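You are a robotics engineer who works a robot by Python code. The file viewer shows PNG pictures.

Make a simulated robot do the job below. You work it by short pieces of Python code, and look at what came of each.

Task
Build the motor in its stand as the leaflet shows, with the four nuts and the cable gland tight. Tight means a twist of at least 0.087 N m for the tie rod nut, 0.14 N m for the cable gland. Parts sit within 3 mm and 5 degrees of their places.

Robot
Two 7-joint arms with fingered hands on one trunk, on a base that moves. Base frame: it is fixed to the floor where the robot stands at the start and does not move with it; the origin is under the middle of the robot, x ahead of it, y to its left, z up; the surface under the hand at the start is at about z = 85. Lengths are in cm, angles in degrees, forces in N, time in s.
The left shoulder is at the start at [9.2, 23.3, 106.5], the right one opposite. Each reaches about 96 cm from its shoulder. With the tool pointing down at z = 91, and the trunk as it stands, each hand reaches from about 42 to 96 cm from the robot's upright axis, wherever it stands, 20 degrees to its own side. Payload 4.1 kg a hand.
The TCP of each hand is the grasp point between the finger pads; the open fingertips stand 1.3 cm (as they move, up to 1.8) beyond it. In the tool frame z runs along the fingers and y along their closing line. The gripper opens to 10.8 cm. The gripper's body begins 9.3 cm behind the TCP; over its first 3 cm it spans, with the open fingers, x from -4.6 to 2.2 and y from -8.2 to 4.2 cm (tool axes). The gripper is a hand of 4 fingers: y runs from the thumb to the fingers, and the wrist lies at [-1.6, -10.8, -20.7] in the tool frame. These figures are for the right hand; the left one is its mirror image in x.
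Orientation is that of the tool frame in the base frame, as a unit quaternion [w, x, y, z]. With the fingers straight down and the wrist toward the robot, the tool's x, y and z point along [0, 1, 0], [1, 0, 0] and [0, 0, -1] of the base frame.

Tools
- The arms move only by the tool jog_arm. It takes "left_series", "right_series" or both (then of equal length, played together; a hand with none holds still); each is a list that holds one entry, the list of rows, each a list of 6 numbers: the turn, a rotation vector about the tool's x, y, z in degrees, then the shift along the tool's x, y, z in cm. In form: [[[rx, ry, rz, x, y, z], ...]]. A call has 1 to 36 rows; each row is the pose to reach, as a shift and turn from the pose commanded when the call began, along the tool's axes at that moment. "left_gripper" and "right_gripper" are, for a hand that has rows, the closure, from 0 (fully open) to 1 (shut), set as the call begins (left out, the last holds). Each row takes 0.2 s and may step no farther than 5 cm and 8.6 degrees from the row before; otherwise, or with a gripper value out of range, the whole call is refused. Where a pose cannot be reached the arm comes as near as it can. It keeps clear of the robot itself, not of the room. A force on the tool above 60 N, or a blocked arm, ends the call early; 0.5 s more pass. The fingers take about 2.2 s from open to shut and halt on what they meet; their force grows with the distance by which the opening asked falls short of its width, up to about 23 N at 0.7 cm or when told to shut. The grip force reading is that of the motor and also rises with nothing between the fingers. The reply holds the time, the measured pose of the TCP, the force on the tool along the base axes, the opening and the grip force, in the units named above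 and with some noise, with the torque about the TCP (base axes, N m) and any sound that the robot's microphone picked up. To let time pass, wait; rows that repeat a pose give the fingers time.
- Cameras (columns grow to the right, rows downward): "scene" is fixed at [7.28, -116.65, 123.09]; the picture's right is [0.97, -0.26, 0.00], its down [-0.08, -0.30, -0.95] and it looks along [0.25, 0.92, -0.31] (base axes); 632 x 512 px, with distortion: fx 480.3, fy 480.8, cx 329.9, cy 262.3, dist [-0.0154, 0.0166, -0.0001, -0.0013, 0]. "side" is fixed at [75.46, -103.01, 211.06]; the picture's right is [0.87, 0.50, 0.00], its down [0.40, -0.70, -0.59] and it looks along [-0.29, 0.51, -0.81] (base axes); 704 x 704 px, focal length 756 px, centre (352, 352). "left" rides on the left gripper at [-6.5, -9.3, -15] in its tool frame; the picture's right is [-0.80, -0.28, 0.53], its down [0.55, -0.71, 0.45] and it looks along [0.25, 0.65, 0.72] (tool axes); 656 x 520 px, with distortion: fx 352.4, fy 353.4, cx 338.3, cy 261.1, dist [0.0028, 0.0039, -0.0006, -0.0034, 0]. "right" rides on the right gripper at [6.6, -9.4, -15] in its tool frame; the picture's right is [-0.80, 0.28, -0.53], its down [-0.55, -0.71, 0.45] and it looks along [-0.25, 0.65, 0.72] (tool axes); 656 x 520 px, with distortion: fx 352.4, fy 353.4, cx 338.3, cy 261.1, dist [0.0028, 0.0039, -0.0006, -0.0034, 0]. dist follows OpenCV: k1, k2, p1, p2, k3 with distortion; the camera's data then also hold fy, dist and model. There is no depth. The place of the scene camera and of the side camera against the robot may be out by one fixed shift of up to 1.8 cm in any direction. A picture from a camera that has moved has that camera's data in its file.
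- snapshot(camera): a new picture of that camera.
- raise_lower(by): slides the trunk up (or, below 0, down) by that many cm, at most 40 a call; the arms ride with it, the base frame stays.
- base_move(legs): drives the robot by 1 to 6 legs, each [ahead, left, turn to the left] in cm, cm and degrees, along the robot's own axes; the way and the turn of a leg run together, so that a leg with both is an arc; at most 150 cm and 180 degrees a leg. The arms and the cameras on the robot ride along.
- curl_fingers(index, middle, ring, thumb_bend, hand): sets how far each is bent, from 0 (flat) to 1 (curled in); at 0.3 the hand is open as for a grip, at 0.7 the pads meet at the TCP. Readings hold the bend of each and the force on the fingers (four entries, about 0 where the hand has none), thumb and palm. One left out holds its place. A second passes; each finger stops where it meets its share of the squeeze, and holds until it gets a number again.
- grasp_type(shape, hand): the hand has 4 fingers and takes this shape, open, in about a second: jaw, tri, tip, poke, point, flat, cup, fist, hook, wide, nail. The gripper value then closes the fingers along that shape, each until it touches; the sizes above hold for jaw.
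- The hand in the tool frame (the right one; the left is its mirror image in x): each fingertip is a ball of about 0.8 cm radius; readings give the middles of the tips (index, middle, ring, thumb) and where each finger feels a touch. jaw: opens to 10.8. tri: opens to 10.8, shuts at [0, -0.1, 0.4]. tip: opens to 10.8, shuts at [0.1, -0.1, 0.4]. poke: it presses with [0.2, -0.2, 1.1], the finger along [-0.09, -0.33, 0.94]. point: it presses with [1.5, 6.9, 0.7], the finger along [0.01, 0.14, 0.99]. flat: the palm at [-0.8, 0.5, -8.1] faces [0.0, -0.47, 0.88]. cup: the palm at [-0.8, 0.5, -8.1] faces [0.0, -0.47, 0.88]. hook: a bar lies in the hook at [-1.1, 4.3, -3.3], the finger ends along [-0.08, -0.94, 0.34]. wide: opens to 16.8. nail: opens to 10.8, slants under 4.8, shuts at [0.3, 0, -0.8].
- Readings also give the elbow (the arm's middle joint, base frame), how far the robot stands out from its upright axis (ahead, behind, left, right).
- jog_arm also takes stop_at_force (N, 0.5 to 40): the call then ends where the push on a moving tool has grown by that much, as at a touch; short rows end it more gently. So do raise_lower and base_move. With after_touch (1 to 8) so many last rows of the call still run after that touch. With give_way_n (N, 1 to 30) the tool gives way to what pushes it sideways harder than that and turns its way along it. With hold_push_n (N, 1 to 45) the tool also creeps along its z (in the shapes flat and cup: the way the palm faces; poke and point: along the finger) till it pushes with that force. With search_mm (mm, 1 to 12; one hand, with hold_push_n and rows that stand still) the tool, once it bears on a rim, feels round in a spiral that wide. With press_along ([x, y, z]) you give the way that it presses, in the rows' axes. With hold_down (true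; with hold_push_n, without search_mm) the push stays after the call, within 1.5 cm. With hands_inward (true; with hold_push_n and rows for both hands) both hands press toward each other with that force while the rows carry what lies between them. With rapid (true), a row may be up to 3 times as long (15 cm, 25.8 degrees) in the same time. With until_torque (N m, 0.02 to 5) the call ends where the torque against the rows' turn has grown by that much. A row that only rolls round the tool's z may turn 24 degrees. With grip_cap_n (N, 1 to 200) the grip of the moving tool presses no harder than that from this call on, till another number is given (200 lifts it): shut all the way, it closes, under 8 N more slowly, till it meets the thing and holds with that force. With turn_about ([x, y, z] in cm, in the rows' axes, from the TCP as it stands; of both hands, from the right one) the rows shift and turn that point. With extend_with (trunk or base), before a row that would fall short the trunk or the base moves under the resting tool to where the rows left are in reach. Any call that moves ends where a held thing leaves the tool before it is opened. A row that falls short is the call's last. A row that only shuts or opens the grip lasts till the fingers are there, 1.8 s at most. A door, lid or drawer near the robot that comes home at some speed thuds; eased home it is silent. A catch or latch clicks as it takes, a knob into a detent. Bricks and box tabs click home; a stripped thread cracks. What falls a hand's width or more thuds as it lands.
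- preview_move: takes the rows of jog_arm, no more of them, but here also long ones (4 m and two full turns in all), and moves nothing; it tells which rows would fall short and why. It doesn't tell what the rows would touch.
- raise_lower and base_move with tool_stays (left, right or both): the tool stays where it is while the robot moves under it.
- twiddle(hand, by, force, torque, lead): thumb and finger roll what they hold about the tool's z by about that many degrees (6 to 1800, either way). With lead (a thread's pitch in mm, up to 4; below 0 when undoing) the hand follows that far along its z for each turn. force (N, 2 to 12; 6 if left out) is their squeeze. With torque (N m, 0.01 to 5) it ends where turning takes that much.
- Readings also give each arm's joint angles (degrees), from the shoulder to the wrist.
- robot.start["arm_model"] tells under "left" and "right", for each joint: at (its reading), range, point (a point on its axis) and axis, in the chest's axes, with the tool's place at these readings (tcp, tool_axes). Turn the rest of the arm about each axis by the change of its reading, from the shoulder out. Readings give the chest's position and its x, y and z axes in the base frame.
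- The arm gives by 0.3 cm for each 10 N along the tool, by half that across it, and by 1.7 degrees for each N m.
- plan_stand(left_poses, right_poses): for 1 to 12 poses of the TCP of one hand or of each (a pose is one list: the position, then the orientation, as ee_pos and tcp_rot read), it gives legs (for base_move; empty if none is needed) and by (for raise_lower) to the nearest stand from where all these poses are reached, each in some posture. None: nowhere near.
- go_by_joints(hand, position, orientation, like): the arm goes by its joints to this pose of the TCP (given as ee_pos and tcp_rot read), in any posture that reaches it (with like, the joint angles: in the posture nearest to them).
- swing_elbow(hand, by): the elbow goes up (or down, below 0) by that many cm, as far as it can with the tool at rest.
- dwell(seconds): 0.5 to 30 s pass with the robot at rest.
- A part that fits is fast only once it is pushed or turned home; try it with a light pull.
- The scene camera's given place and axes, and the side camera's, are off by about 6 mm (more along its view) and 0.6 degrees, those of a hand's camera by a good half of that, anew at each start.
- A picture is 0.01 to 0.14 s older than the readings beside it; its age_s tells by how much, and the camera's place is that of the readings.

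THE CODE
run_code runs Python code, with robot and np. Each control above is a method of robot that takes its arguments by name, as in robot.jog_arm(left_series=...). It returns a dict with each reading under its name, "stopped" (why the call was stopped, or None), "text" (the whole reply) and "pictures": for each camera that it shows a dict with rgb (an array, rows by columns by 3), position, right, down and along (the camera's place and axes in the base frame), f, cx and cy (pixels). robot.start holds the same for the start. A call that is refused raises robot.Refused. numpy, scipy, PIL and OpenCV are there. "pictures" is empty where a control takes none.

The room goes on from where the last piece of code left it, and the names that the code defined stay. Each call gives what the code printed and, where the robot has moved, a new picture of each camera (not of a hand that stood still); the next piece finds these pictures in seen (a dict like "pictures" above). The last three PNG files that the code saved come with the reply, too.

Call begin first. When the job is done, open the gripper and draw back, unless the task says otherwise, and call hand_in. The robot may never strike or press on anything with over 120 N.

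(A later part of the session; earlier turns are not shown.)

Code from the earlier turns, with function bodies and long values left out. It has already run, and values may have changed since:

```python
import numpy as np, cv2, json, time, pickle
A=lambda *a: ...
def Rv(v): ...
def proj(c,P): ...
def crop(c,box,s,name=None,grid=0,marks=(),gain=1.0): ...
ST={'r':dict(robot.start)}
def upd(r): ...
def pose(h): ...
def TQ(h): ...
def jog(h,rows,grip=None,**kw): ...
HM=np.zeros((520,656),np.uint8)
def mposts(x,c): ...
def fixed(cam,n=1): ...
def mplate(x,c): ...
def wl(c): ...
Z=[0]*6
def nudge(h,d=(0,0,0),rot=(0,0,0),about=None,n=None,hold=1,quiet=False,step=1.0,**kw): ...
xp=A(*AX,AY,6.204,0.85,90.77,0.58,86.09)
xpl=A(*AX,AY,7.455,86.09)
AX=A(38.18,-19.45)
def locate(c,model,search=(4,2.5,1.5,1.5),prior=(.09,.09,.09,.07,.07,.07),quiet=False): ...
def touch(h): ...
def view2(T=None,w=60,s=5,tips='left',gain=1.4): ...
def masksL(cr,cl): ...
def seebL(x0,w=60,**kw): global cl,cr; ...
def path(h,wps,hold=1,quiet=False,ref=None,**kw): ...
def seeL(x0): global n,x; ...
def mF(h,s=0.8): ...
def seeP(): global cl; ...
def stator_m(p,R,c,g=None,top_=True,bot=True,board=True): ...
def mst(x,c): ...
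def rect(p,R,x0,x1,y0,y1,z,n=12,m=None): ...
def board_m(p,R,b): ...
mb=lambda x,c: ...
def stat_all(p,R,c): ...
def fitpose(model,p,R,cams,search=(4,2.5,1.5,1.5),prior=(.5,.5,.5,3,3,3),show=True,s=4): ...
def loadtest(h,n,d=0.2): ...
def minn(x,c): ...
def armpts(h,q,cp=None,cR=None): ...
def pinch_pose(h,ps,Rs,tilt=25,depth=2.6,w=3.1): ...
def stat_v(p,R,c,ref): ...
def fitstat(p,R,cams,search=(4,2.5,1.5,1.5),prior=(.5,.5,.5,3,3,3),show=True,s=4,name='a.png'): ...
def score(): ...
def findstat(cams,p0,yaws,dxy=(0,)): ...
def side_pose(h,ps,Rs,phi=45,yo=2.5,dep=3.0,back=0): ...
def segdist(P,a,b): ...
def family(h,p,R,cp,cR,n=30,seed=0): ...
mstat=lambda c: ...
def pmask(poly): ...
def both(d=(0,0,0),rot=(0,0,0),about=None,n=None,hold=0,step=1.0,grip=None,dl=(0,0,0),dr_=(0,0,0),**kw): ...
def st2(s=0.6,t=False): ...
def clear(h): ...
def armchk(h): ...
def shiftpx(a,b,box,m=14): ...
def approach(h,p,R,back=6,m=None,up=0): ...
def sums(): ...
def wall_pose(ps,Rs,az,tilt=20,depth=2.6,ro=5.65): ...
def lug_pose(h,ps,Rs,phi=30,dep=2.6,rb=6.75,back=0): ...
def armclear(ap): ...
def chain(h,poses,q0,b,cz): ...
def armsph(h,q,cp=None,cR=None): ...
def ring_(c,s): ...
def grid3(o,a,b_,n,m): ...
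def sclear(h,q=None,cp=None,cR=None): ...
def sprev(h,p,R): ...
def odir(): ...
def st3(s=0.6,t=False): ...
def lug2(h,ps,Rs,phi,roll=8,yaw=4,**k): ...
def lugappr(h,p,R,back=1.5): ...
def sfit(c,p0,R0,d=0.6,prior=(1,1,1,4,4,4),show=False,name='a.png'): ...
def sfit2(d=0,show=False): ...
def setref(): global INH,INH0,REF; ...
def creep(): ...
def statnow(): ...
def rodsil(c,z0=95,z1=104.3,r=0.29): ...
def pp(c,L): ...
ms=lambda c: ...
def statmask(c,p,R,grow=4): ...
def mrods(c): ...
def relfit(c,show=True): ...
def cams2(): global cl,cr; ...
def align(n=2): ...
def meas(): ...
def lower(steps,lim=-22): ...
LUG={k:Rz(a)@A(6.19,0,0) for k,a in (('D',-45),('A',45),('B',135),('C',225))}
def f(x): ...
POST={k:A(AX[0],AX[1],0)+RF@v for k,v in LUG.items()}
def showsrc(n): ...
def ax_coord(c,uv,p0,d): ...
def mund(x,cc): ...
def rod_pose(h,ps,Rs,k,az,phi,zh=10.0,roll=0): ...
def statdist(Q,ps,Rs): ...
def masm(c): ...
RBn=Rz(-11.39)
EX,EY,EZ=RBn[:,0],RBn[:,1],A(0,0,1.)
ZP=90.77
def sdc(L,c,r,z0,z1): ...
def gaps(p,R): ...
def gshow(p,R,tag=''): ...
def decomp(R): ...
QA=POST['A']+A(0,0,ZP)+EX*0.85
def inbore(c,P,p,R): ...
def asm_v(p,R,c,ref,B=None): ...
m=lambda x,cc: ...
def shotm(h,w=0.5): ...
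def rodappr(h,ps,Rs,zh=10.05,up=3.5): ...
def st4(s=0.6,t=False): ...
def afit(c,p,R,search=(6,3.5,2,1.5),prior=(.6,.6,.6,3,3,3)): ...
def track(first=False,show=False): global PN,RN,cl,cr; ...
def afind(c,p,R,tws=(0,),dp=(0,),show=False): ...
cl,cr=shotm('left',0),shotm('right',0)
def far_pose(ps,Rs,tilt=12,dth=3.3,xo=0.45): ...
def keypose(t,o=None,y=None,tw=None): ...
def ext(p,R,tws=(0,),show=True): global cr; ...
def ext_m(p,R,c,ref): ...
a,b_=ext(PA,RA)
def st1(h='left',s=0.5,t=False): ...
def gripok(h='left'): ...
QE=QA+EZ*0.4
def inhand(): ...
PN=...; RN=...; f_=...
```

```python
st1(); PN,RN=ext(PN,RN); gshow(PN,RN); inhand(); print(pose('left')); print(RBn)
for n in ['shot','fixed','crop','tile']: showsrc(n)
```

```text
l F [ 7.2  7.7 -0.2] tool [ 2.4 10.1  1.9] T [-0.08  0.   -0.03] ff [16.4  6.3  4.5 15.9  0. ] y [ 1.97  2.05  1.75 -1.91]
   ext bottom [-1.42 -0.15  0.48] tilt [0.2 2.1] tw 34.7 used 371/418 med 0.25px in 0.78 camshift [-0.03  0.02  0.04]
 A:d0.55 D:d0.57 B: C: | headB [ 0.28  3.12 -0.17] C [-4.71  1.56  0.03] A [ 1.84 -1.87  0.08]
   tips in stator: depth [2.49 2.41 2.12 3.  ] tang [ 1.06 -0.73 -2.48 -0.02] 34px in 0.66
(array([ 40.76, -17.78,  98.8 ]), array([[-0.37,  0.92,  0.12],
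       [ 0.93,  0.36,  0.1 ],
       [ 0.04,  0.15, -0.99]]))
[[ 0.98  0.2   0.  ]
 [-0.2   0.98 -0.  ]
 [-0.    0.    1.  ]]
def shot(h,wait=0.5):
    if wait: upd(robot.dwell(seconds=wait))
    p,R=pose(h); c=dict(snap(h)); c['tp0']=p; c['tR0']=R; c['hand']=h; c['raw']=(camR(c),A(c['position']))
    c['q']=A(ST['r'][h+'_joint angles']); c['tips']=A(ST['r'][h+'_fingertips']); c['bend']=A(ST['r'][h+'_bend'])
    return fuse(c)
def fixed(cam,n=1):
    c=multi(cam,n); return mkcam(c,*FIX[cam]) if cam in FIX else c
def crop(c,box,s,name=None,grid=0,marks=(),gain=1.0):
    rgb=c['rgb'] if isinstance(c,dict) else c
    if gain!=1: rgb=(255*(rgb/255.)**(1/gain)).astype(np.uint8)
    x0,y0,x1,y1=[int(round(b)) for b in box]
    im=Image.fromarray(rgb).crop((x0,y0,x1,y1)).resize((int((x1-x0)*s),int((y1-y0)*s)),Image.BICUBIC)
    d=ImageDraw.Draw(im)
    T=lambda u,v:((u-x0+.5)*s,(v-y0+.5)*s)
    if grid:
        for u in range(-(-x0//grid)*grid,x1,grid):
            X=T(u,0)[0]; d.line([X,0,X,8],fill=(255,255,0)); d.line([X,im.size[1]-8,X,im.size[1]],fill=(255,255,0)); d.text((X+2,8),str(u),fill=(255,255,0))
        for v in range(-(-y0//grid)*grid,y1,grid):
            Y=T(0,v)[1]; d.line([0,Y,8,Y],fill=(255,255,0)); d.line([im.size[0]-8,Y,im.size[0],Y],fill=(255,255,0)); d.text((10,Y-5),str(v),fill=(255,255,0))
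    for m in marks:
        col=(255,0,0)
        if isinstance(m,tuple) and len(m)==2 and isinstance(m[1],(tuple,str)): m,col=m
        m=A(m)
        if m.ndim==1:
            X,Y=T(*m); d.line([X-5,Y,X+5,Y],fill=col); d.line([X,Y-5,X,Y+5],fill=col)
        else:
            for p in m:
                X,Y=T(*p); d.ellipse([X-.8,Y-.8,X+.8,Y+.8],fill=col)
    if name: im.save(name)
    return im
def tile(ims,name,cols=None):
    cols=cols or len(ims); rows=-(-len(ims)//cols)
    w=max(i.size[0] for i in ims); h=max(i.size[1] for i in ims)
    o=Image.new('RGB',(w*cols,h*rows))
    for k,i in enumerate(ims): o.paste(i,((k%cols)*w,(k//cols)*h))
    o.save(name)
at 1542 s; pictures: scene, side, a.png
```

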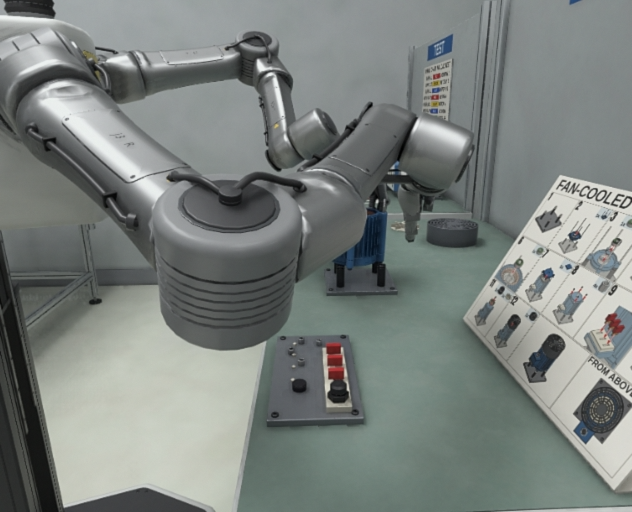

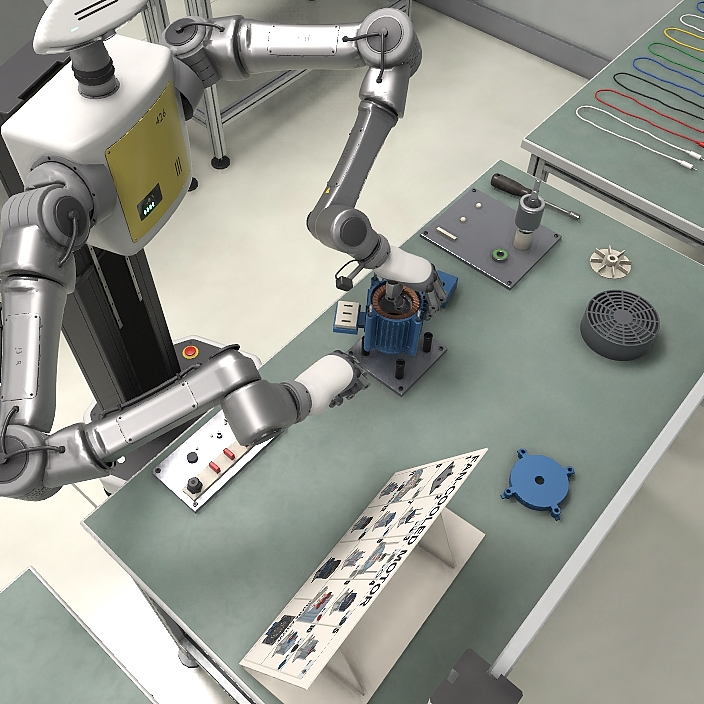

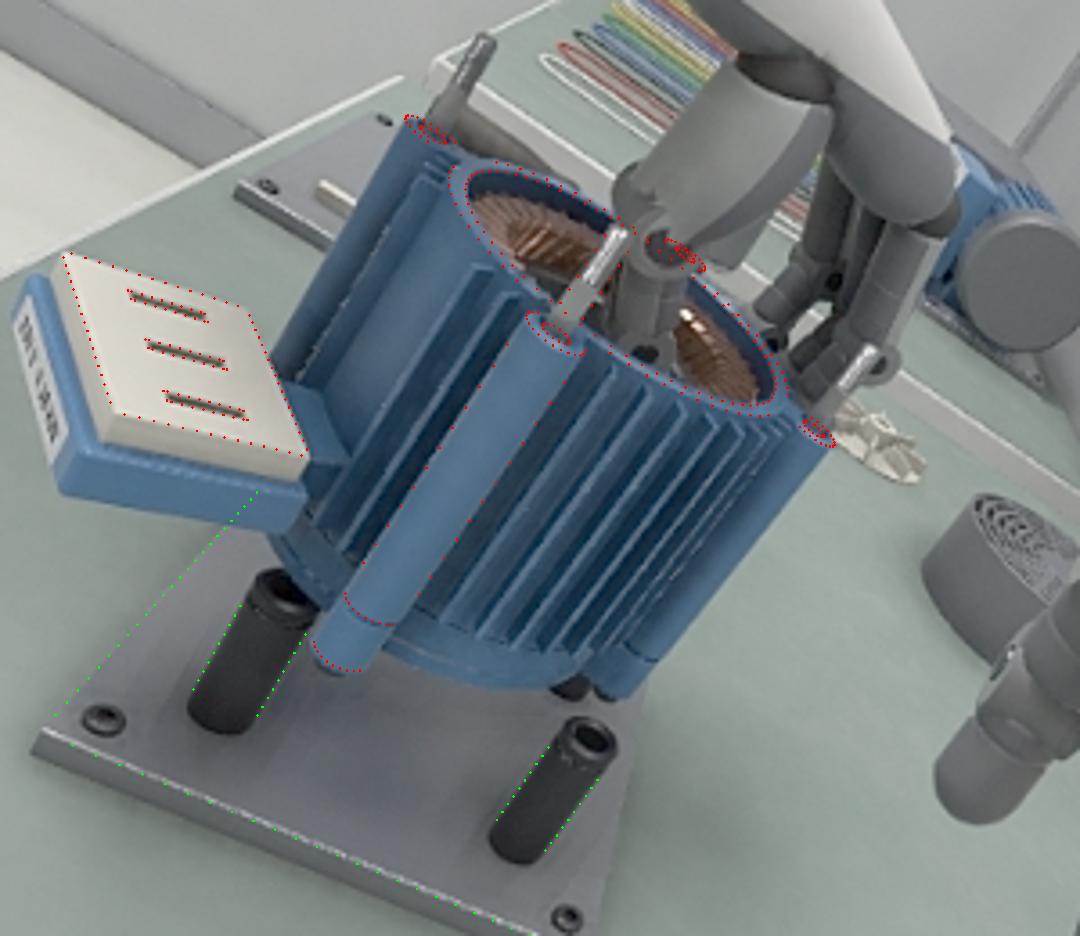

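```python
c=cr
m=lambda cc:[a for i,a in enumerate(mposts(xp,cc)) if i%5 in (0,1) and i//5 in (2,3)]+[mplate(xpl,cc)[i] for i in (1,2)]
c2=dict(c); c2['mask']=np.maximum(HM,statmask(c,PN,RN)); cL=locate(c2,m,search=(6,4,2,1.5),prior=(.25,.25,.25,.12,.12,.12),quiet=True)
def circ(p,R,cx,cy,r,z,n=60): 
    a=np.linspace(0,2*np.pi,n,endpoint=False); return np.c_[cx+r*np.cos(a),cy+r*np.sin(a),np.full(n,z)]@R.T+p
u=proj(cL,PN-RN[:,2]*2)
mk=[(proj(cL,circ(PN,RN,0,0,5.18,-1.7,90)),(255,0,0)),(proj(cL,circ(PN,RN,0,0,5.18,-2.25,90)),(255,255,0))]+[(proj(cL,circ(POST[k]+A(0,0,ZP),np.eye(3),0,0,.85,0,20)),(0,255,0)) for k in 'ABC']+[(proj(cL,circ(PN,RN,*LUG[k][:2],.5,-2.13,16)),(255,0,255)) for k in 'AB']
box=(u[0]-75,u[1]-45,u[0]+65,u[1]+55)
crop(cL,box,7.5,'a.png',gain=2.2); crop(cL,box,7.5,'b.png',gain=2.2,marks=mk)
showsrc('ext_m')
```

```text
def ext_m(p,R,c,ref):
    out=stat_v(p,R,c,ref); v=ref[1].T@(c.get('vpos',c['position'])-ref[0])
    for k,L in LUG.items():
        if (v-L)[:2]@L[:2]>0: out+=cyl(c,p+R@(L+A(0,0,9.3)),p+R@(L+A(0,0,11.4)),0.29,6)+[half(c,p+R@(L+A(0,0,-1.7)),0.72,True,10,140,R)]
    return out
at 1542 s; pictures: a.png, b.png
```

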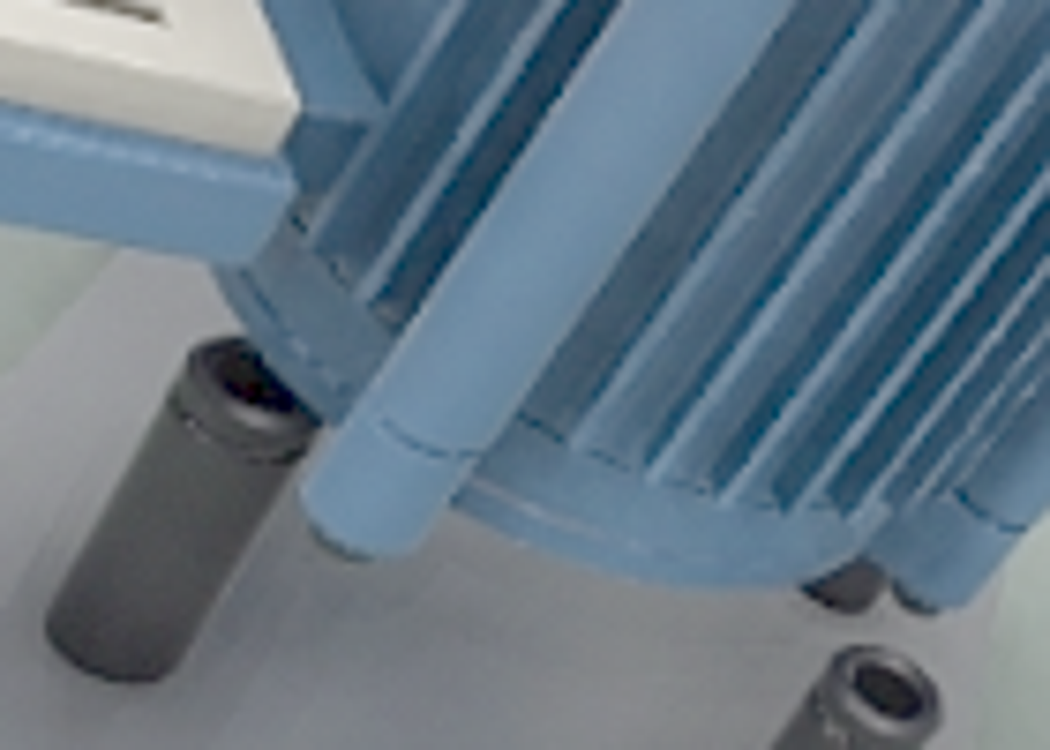

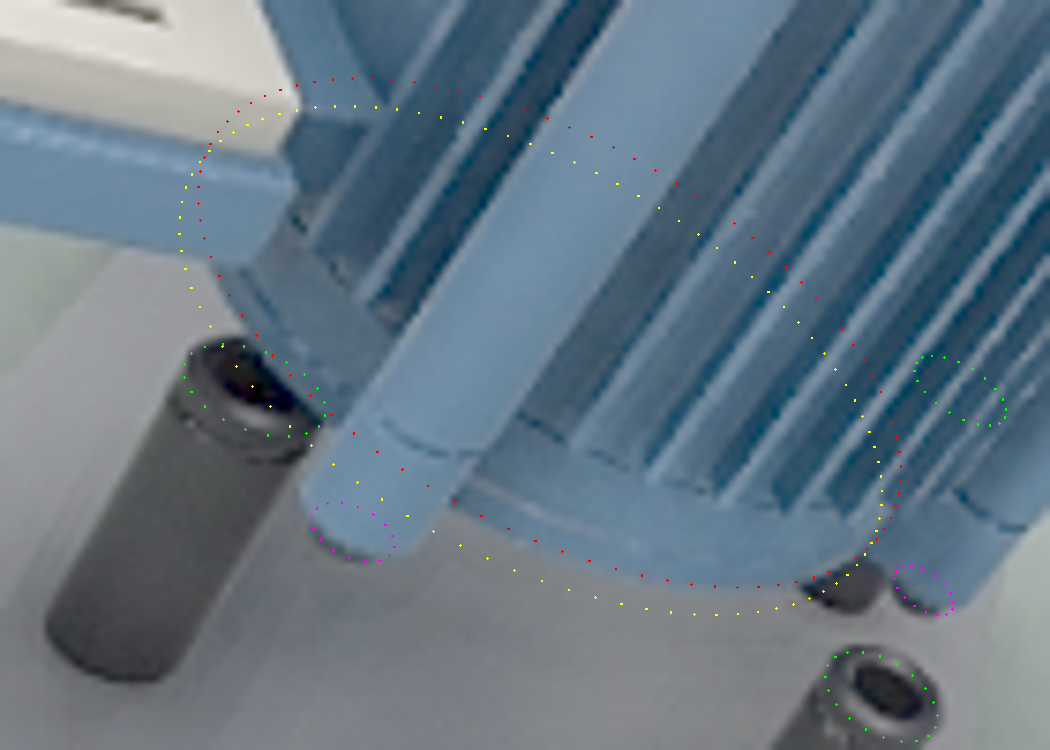

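```python
c=shotm('left',0); p,R,inf=afit(c,PN,RN,search=(8,5,3,1.5,1.5),prior=(.5,.5,.5,1.5,1.5,1.5)); print(((p-R[:,2]*1.7-A(*AX,ZP))@RBn).round(2),decomp(R),inf)
cs=fixed('scene',8)
u=proj(cs,PN-RN[:,2]*2); box=(u[0]-42,u[1]-32,u[0]+48,u[1]+38)
mk=[(proj(cs,circ(PN,RN,0,0,5.18,-1.7,90)),(255,0,0))]+[(proj(cs,circ(POST[k]+A(0,0,ZP),np.eye(3),0,0,.85,0,20)),(0,255,0)) for k in 'ABCD']+[(proj(cs,circ(PN,RN,*LUG[k][:2],.5,-2.13,16)),(255,0,255)) for k in 'ABD']+[(proj(cs,circ(PN,RN,*LUG[k][:2],.74,-1.7,16)),(255,255,0)) for k in 'ABD']
crop(cs,box,12,'a.png',gain=2.2); crop(cs,box,12,'b.png',gain=2.2,marks=mk)
```

```text
[-1.55 -0.23  0.38] (array([-0.77,  2.17,  0.  ]), np.float64(34.77529984241498)) used 136/414 med 0.40px in 0.65
at 1542 s; pictures: a.png, b.png
```

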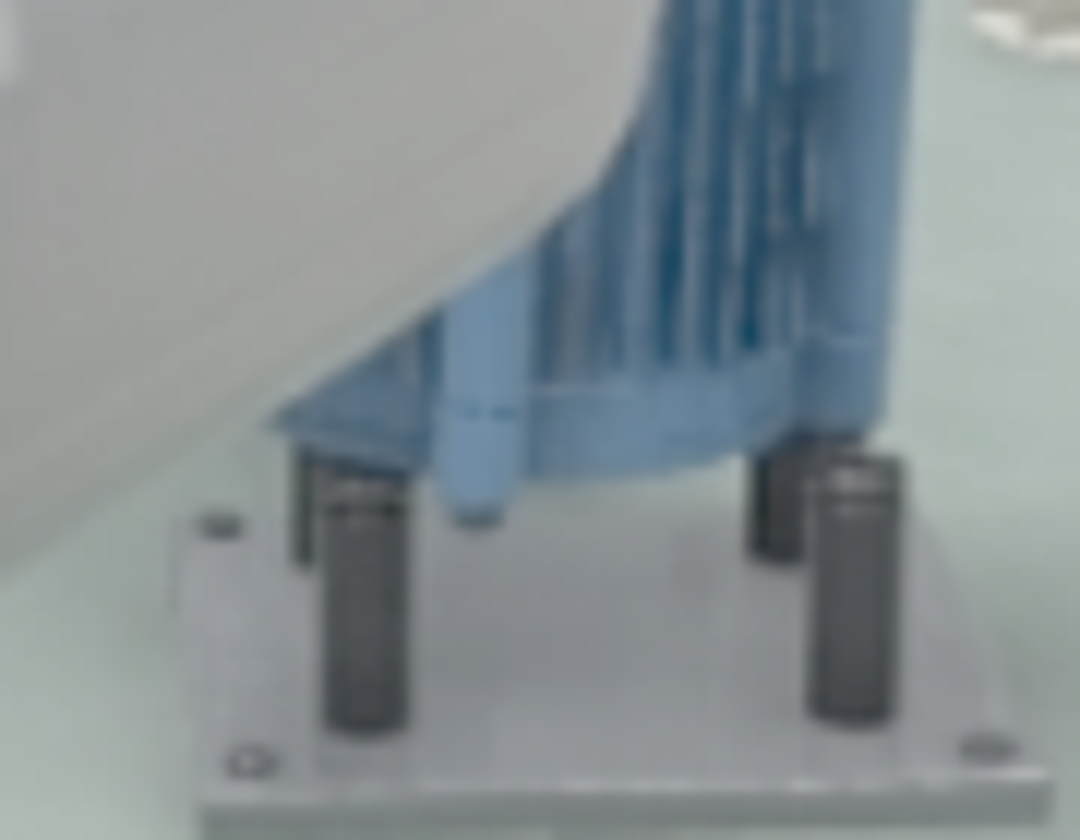

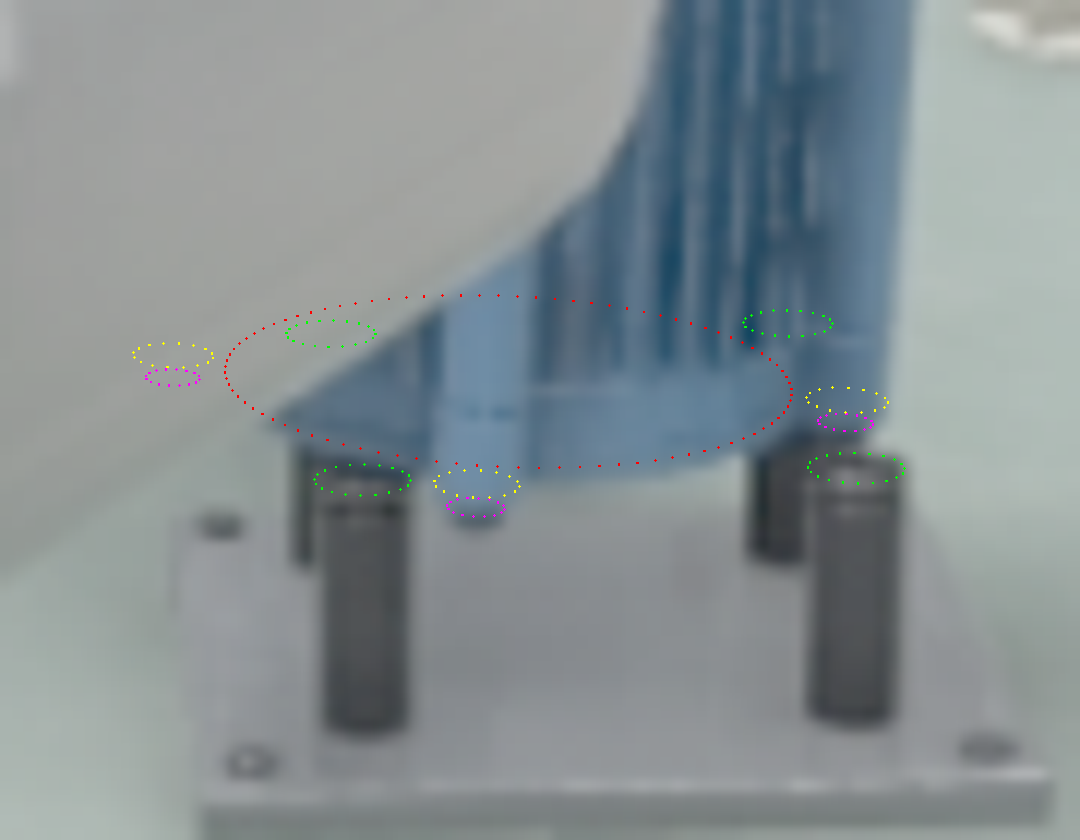

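```python
def bot(p,R): return (p-R[:,2]*1.7-A(*AX,ZP))@RBn
def mv(d=(0,0,0),tw=0,tl=0,roll=0,n=3,about=None,fit=True,g=True):
    global PN,RN
    b=PN-RN[:,2]*1.7 if about is None else about
    rot=EZ*tw+EY*tl+EX*roll; dd=RBn@A(d)
    nudge('left',dd,rot,about=b,n=n,hold=2,quiet=True)
    Q=Rv(rot); PN=Q@(PN-b)+b+dd; RN=Q@RN
    assert not ST['r']['stopped'], ST['r']['stopped']
    st1(); assert gripok()
    if fit: PN,RN=ext(PN,RN)
    if g: gshow(PN,RN)
mv(tl=-1.0,about=QE)
mv(d=(-0.35,-0.1,0))
inhand()
```

```text
l F [7.4 7.4 0.8] tool [ 2.2 10.2  1. ] T [-0.09  0.   -0.01] ff [16.4  6.3  5.4 16.1  0. ] y [ 1.97  2.05  1.71 -1.91]
Traceback (most recent call last):
  File "code248", line 12, in <module>
    mv(tl=-1.0,about=QE)
    ~~^^^^^^^^^^^^^^^^^^
  File "code248", line 10, in mv
    if fit: PN,RN=ext(PN,RN)
                  ~~~^^^^^^^
  File "code240", line 8, in ext
    c2=dict(c); c2['mask']=np.maximum(HM,statmask(c,p,R)); cL=locate(c2,m,search=(6,4,2,1.5),prior=(.25,.25,.25,.12,.12,.12),quiet=True); cL['mask']=HM; cL['vpos']=c['vpos']
                                         ~~~~~~~~^^^^^^^
  File "code209", line 4, in statmask
    hull(np.vstack([circ((0,0,z),5.95) for z in (0.2,8.5)]+[circ((0,0,8.73),5.2)]))
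                    ~~~~^^^^^^^^^^^^^^
TypeError: circ() missing 4 required positional arguments: 'cx', 'cy', 'r', and 'z'
at 1544 s; pictures: scene, side
```

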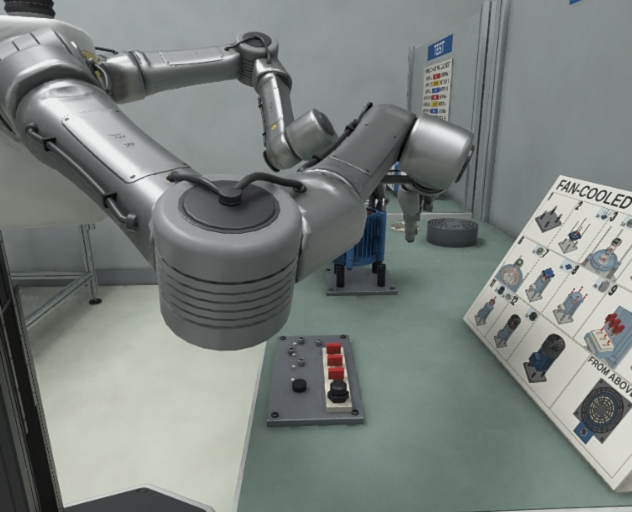

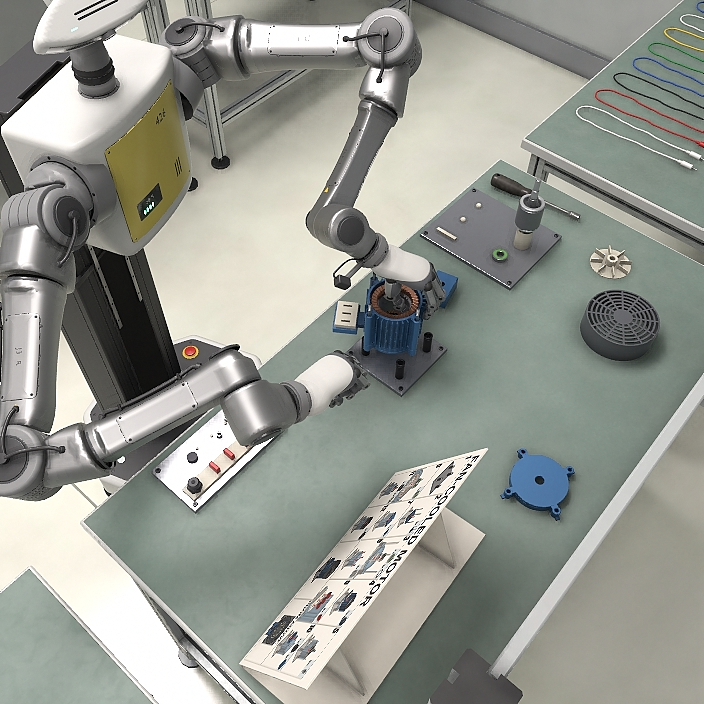

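```python
import linecache,re
circ6=circ
hits=[]
for k,v in linecache.cache.items():
    if isinstance(k,str) and k.startswith('code') and len(v)>2:
        for i,l in enumerate(v[2]):
            if l.startswith('def circ(') or l.startswith('circ=') or l.startswith('def bot(') or l.startswith('def mv(') or l.startswith('bot=') or l.startswith('mv='): hits.append((k,i)); print(k,i,''.join(v[2][i:i+4]))
```

```text
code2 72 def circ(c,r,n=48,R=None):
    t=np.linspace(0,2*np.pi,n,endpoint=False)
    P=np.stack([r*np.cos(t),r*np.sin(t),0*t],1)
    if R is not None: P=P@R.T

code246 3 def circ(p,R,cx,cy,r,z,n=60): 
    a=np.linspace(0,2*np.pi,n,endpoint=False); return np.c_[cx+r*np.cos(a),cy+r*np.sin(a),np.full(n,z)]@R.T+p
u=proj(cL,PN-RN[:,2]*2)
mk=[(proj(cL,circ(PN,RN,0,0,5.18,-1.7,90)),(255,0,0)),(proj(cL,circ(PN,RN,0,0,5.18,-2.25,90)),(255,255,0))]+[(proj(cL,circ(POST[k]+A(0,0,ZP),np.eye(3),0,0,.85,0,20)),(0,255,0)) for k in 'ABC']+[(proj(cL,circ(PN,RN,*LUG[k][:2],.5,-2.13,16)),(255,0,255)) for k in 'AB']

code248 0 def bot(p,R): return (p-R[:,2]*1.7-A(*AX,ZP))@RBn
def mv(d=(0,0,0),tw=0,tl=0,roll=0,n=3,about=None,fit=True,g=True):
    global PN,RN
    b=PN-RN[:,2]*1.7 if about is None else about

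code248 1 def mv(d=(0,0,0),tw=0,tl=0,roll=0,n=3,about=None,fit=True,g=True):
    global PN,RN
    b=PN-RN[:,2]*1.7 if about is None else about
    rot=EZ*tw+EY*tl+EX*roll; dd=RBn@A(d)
at 1544 s; pictures: none, as the robot has not moved
```

```python
L_=linecache.cache['code2'][2]; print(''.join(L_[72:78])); exec(''.join(L_[72:77]))
PN,RN=ext(PN,RN,show=False)
mv(d=(-0.35,-0.1,0))
inhand()
```

```text
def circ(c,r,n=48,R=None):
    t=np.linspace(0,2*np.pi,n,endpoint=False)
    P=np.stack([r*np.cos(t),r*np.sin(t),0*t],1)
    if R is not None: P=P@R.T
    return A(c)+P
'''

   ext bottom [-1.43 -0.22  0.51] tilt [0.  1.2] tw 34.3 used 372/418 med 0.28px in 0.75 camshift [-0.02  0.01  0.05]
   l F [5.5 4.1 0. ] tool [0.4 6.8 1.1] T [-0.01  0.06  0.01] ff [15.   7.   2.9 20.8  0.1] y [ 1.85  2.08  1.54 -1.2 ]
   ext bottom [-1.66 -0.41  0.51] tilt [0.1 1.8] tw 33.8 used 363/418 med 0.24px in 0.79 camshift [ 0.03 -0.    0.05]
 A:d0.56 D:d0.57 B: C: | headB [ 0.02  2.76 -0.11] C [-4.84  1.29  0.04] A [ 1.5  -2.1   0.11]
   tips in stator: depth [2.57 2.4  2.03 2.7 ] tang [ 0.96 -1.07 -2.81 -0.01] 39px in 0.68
at 1546 s; pictures: scene, left, side, a.png
```

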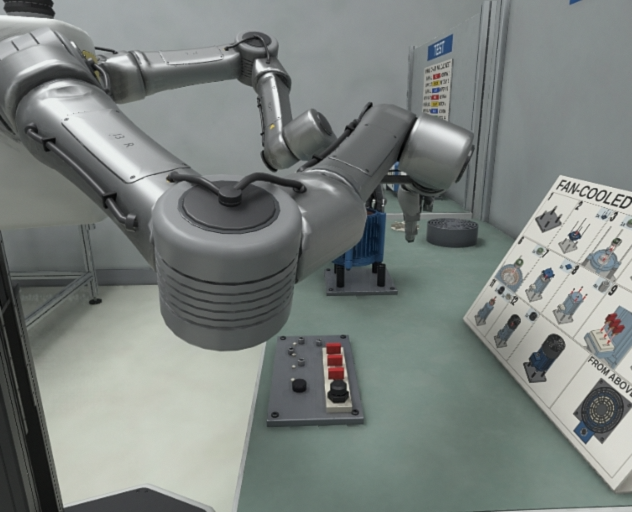

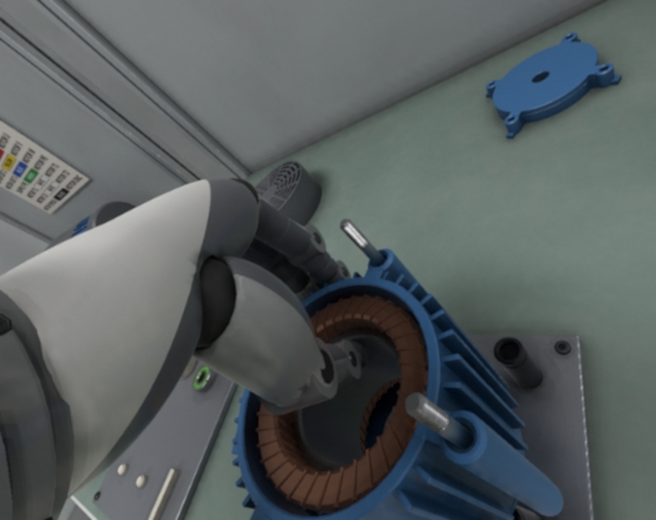

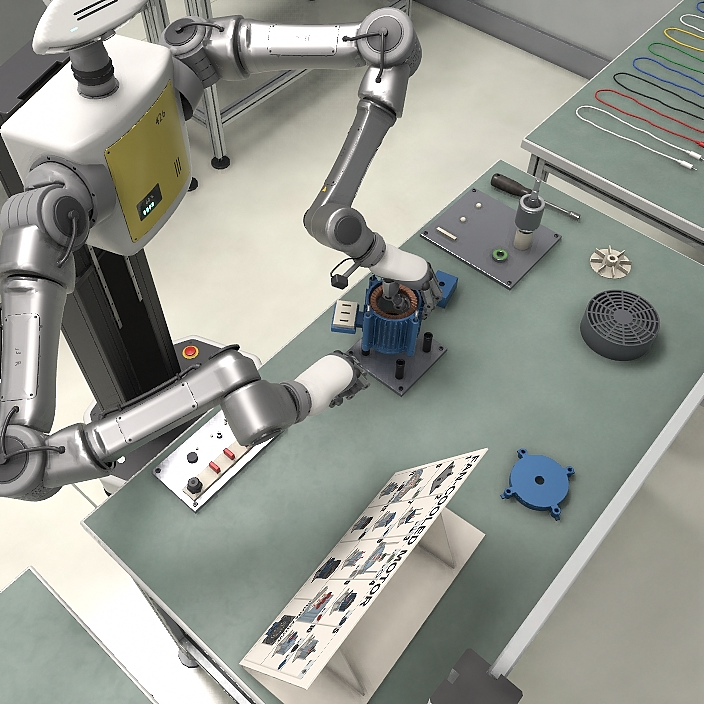

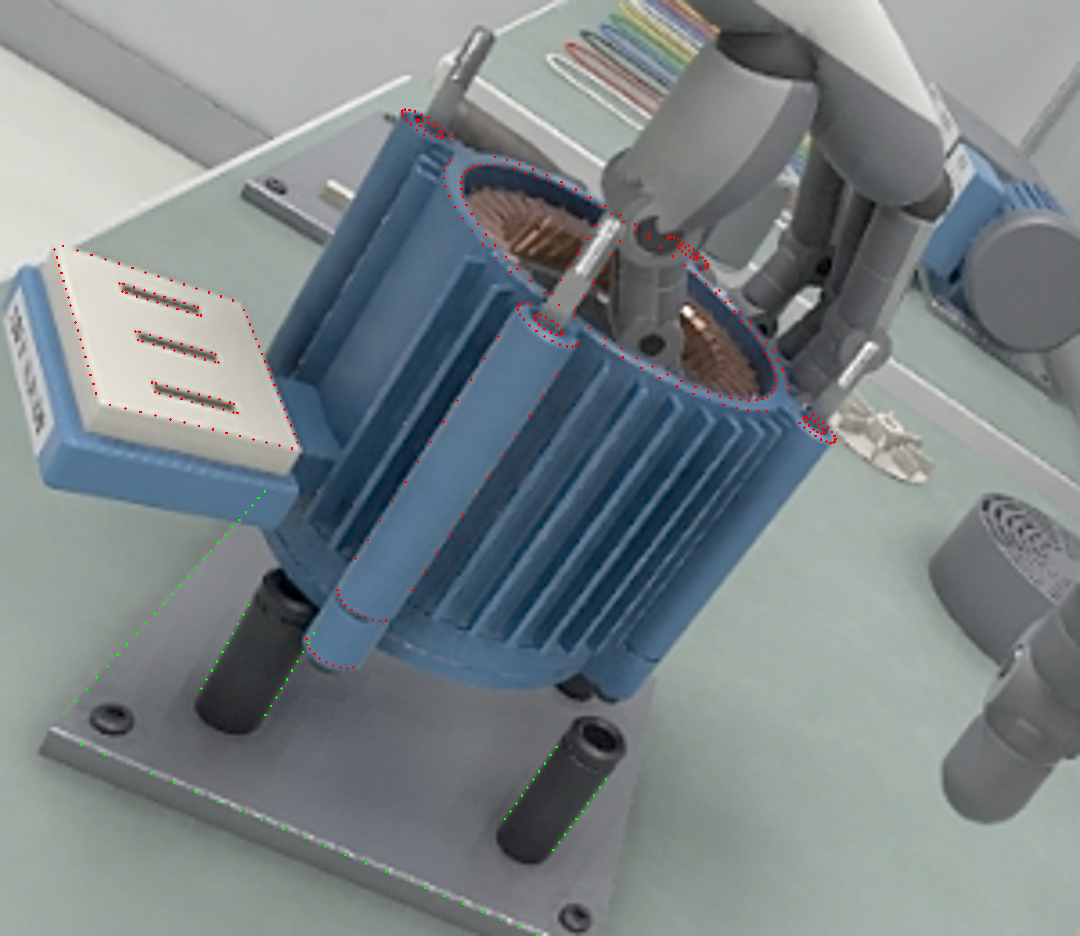

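```python
st1(t=True)
def tipsS(h='left'):
    p,R=pose(h); T=A(ST['r'][h+'_fingertips']); S=(T@R.T+p-PN)@RN
    print('   tool',T.round(2).tolist(),'\n   r',np.hypot(S[:,0],S[:,1]).round(2),'tang',S[:,1].round(2),'depth',(8.73-S[:,2]).round(2),'bend',ST['r'][h+'_bend'])
tipsS(); print(ST['r']['text'])
```

```text
l F [5.2 3.8 0.4] tool [0.4 6.4 0.6] T [-0.05  0.08 -0.15] ff [15.1  7.2  3.  19.8  0. ] y [ 1.88  2.08  1.54 -1.2 ]
  touch [' [[-0.84, 1.81, 0.42], [0.99, 1.77, 0.5], [2.64, 1.28, -0.12], [-0.15, -1.05, 0.08]]'] tips [[-0.84, 1.88, 0.51], [-0.08, -1.2, 0.07]]
   tool [[-0.84, 1.88, 0.51], [1.03, 2.08, 0.46], [2.77, 1.54, 0.02], [-0.08, -1.2, 0.07]] 
   r [5.95 6.26 6.29 2.83] tang [ 0.66 -1.21 -2.95 -0.16] depth [2.62 2.5  2.14 2.75] bend [0.61, 0.61, 0.65, 0.64]
clock: 1547.0
left_ee_pos: [40.32, -17.86, 99.15]
left_tcp_rot: [0.032, 0.564, 0.822, 0.077]
left_wrist_force: [5.9, 2.0, 0.2]
left_mean force: [5.84, 2.71, 0.42]
left_torque: [-0.03, 0.09, -0.15]
left_gripper_width: 2.05
left_grip_force: 22.7
left_shape: jaw
left_bend: [0.61, 0.61, 0.65, 0.64]
left_finger forces: [15.1, 7.2, 3.0, 0.0, 19.8, 0.0]
left_fingertips: [[-0.84, 1.88, 0.51], [1.03, 2.08, 0.46], [2.77, 1.54, 0.02], [-0.08, -1.2, 0.07]]
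left_touch: [[-0.84, 1.81, 0.42], [0.99, 1.77, 0.5], [2.64, 1.28, -0.12], [-0.15, -1.05, 0.08]]
left_joint angles: [98.8, 33.5, -109.3, 116.9, 45.4, -81.8, 129.8]
left_elbow: [19.49, 7.61, 133.88]
right_ee_pos: [39.66, -41.95, 103.38]
right_tcp_rot: [0.036, 0.164, 0.959, 0.226]
right_wrist_force: [-0.3, -0.4, 1.0]
right_mean force: [0.26, 0.03, 0.06]
right_torque: [0.0, 0.0, -0.02]
right_gripper_width: 2.98
right_grip_force: 0.1
right_shape: tip
right_bend: [0.57, 0.93, 0.95, 0.59]
right_finger forces: [0.0, 0.0, 0.0, 0.0, 0.0, 0.0]
right_fingertips: [[-0.04, 2.31, 0.48], [-0.88, -0.36, -5.07], [-2.75, -0.82, -6.07], [-0.2, -2.48, 0.34]]
right_joint angles: [26.9, 65.5, -21.1, 120.3, 96.8, -44.9, -23.4]
right_elbow: [7.99, -81.15, 111.8]
trunk travel left (down, up): [-75.3, 18.7]
robot x, y, heading: [-22.57, -27.89, 7.9]
stands out: [68.9, 28.9, 36.7, 65.5]
chest position: [-21.78, -27.99, 124.5]
chest axes: [[0.9905, 0.1377, -0.0051], [-0.1377, 0.9905, 0.0012], [0.0052, -0.0005, 1.0]]
stops so far: 1, the hardest at 96 N
at 1547 s; pictures: scene, side
```

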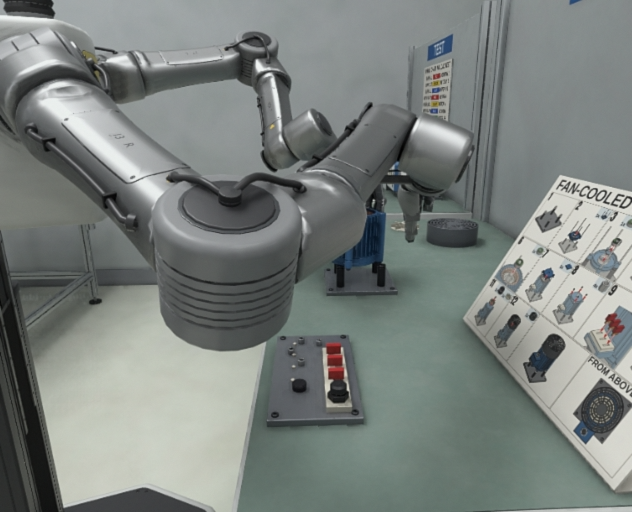

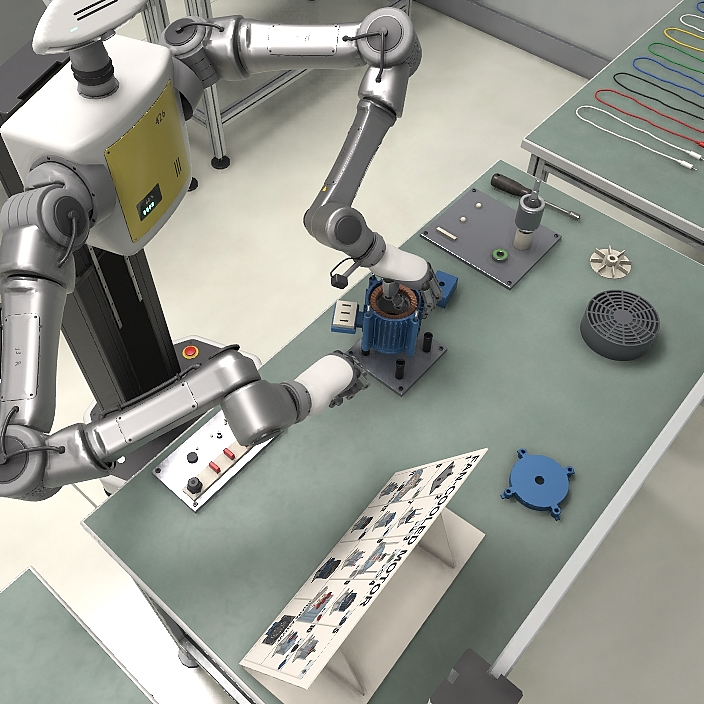

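```python
mv(d=(-0.35,0.05,0),tl=-0.5,about=QE); tipsS()
mv(d=(-0.35,0.0,0)); tipsS()
```

```text
l F [7.  2.6 2.2] tool [-1.6  7.6 -1. ] T [-0.05  0.05 -0.03] ff [15.7  7.9  2.4 18.4  0. ] y [ 1.84  2.08  1.6  -1.2 ]
   ext bottom [-1.72 -0.38  0.54] tilt [0.  0.1] tw 34.3 used 371/418 med 0.24px in 0.78 camshift [0.03 0.   0.05]
 A:d0.55 D:d0.55 B: C: | headB [-0.02  2.84  0.1 ] C [-4.94  1.32  0.11] A [ 1.5  -2.08  0.11]
   tool [[-0.97, 1.84, 0.5], [1.03, 2.08, 0.46], [2.75, 1.6, -0.02], [-0.08, -1.2, 0.07]] 
   r [5.87 6.2  6.26 2.77] tang [ 0.81 -1.18 -2.89 -0.14] depth [2.8  2.65 2.2  2.9 ] bend [0.61, 0.61, 0.65, 0.64]
   l F [10.6  4.8  3.3] tool [-1.7 12.  -1.2] T [ 0.03 -0.   -0.07] ff [17.   9.   2.5 16.3  0. ] y [ 2.01  2.07  1.6  -1.09]
   ext bottom [-1.88 -0.34  0.55] tilt [ 0.1 -0.1] tw 35.2 used 368/418 med 0.23px in 0.79 camshift [0.03 0.01 0.04]
 A:d0.53 D:d0.55 B: C: | headB [-0.16  2.99  0.13] C [-5.21  1.39  0.14] A [ 1.45 -2.06  0.1 ]
   tool [[-0.82, 2.01, 0.51], [1.0, 2.07, 0.41], [2.75, 1.6, -0.02], [-0.11, -1.09, 0.01]] 
   r [6.01 6.14 6.21 2.84] tang [ 0.84 -0.97 -2.73  0.02] depth [2.74 2.56 2.16 2.77] bend [0.6, 0.61, 0.64, 0.64]
at 1551 s; pictures: scene, left, side, a.png
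```

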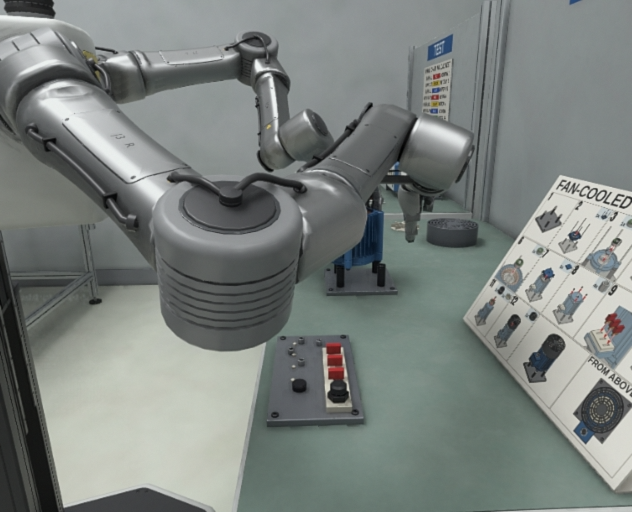

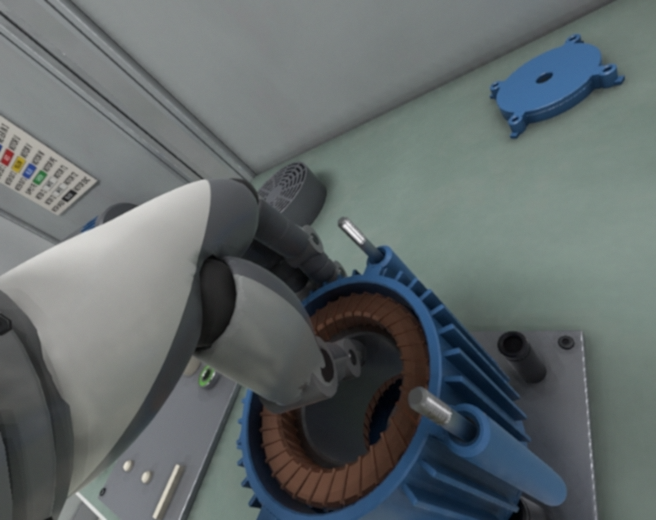

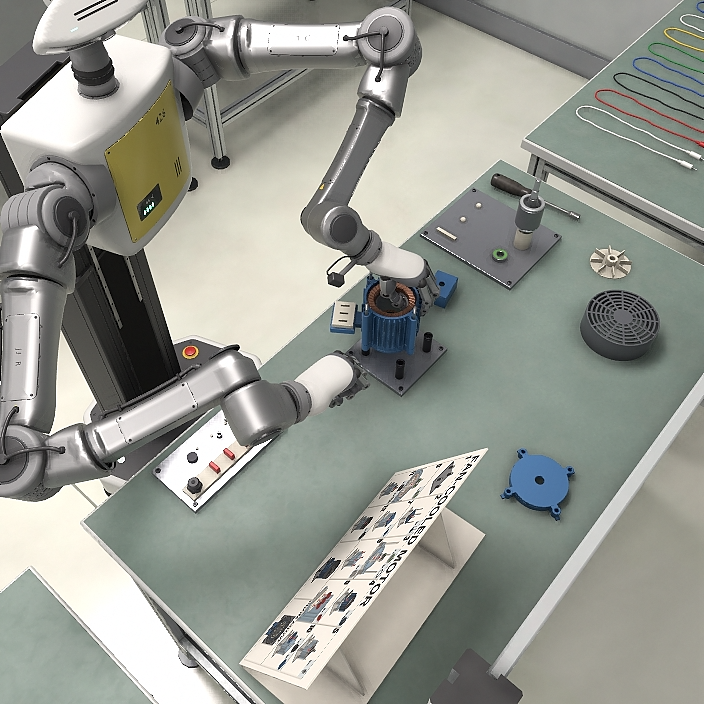

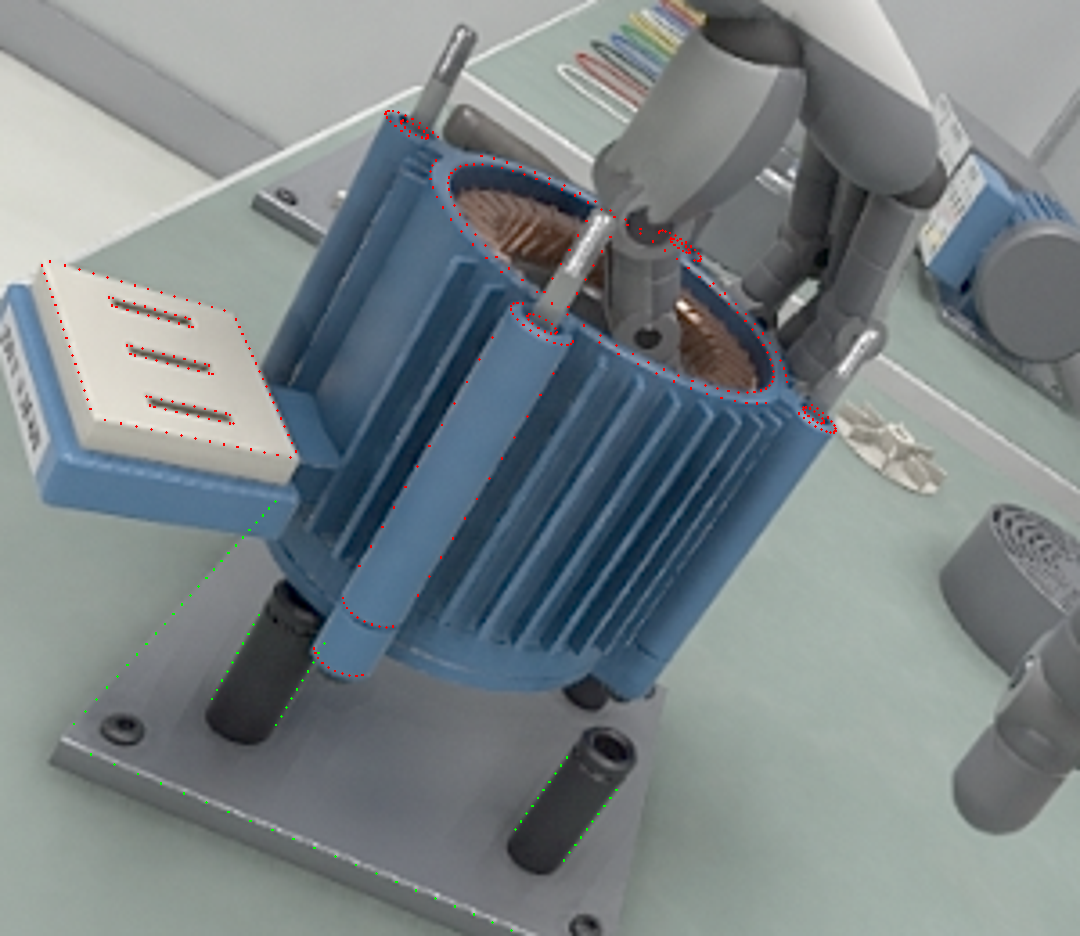

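```python
mv(d=(-0.15,0.1,0),tw=-3); tipsS()
mv(d=(-0.15,0.1,0),tw=-3); tipsS()
```

```text
l F [10.3  3.5  3.2] tool [-2.1 11.1 -1.4] T [-0.04  0.03  0.15] ff [17.3  9.6  2.6 18.5  0.1] y [ 2.11  2.07  1.58 -1.09]
   ext bottom [-1.85 -0.4   0.55] tilt [ 0.  -0.2] tw 34.9 used 375/418 med 0.25px in 0.78 camshift [0.03 0.02 0.04]
 A:d0.54 D:d0.54 B: C: | headB [-0.14  2.89  0.14] C [-5.15  1.32  0.13] A [ 1.44 -2.12  0.12]
   tool [[-0.8, 2.11, 0.52], [1.0, 2.07, 0.41], [2.72, 1.58, -0.08], [-0.11, -1.09, 0.01]] 
   r [6.06 6.15 6.25 2.82] tang [ 0.86 -0.94 -2.69 -0.09] depth [2.71 2.56 2.11 2.74] bend [0.6, 0.61, 0.65, 0.64]
   l F [7.3 3.  4.2] tool [-0.6  8.5 -2.8] T [-0.1   0.07  0.03] ff [15.6  8.   3.4 19.   0.1] y [ 2.13  2.08  1.51 -1.09]
   ext bottom [-2.04 -0.51  0.56] tilt [-0.   0.1] tw 33.1 used 396/440 med 0.26px in 0.74 camshift [0.02 0.01 0.05]
 A:d0.56 D:d0.56 B: C: | headB [-0.36  2.58  0.12] C [-5.14  1.16  0.13] A [ 1.05 -2.19  0.13]
   tool [[-0.79, 2.13, 0.44], [1.0, 2.08, 0.5], [2.77, 1.51, 0.03], [-0.11, -1.09, 0.01]] 
   r [5.84 6.03 6.18 2.65] tang [ 0.7  -1.08 -2.9  -0.29] depth [2.66 2.69 2.28 2.8 ] bend [0.59, 0.6, 0.65, 0.64]
at 1555 s; pictures: scene, left, side, a.png
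```

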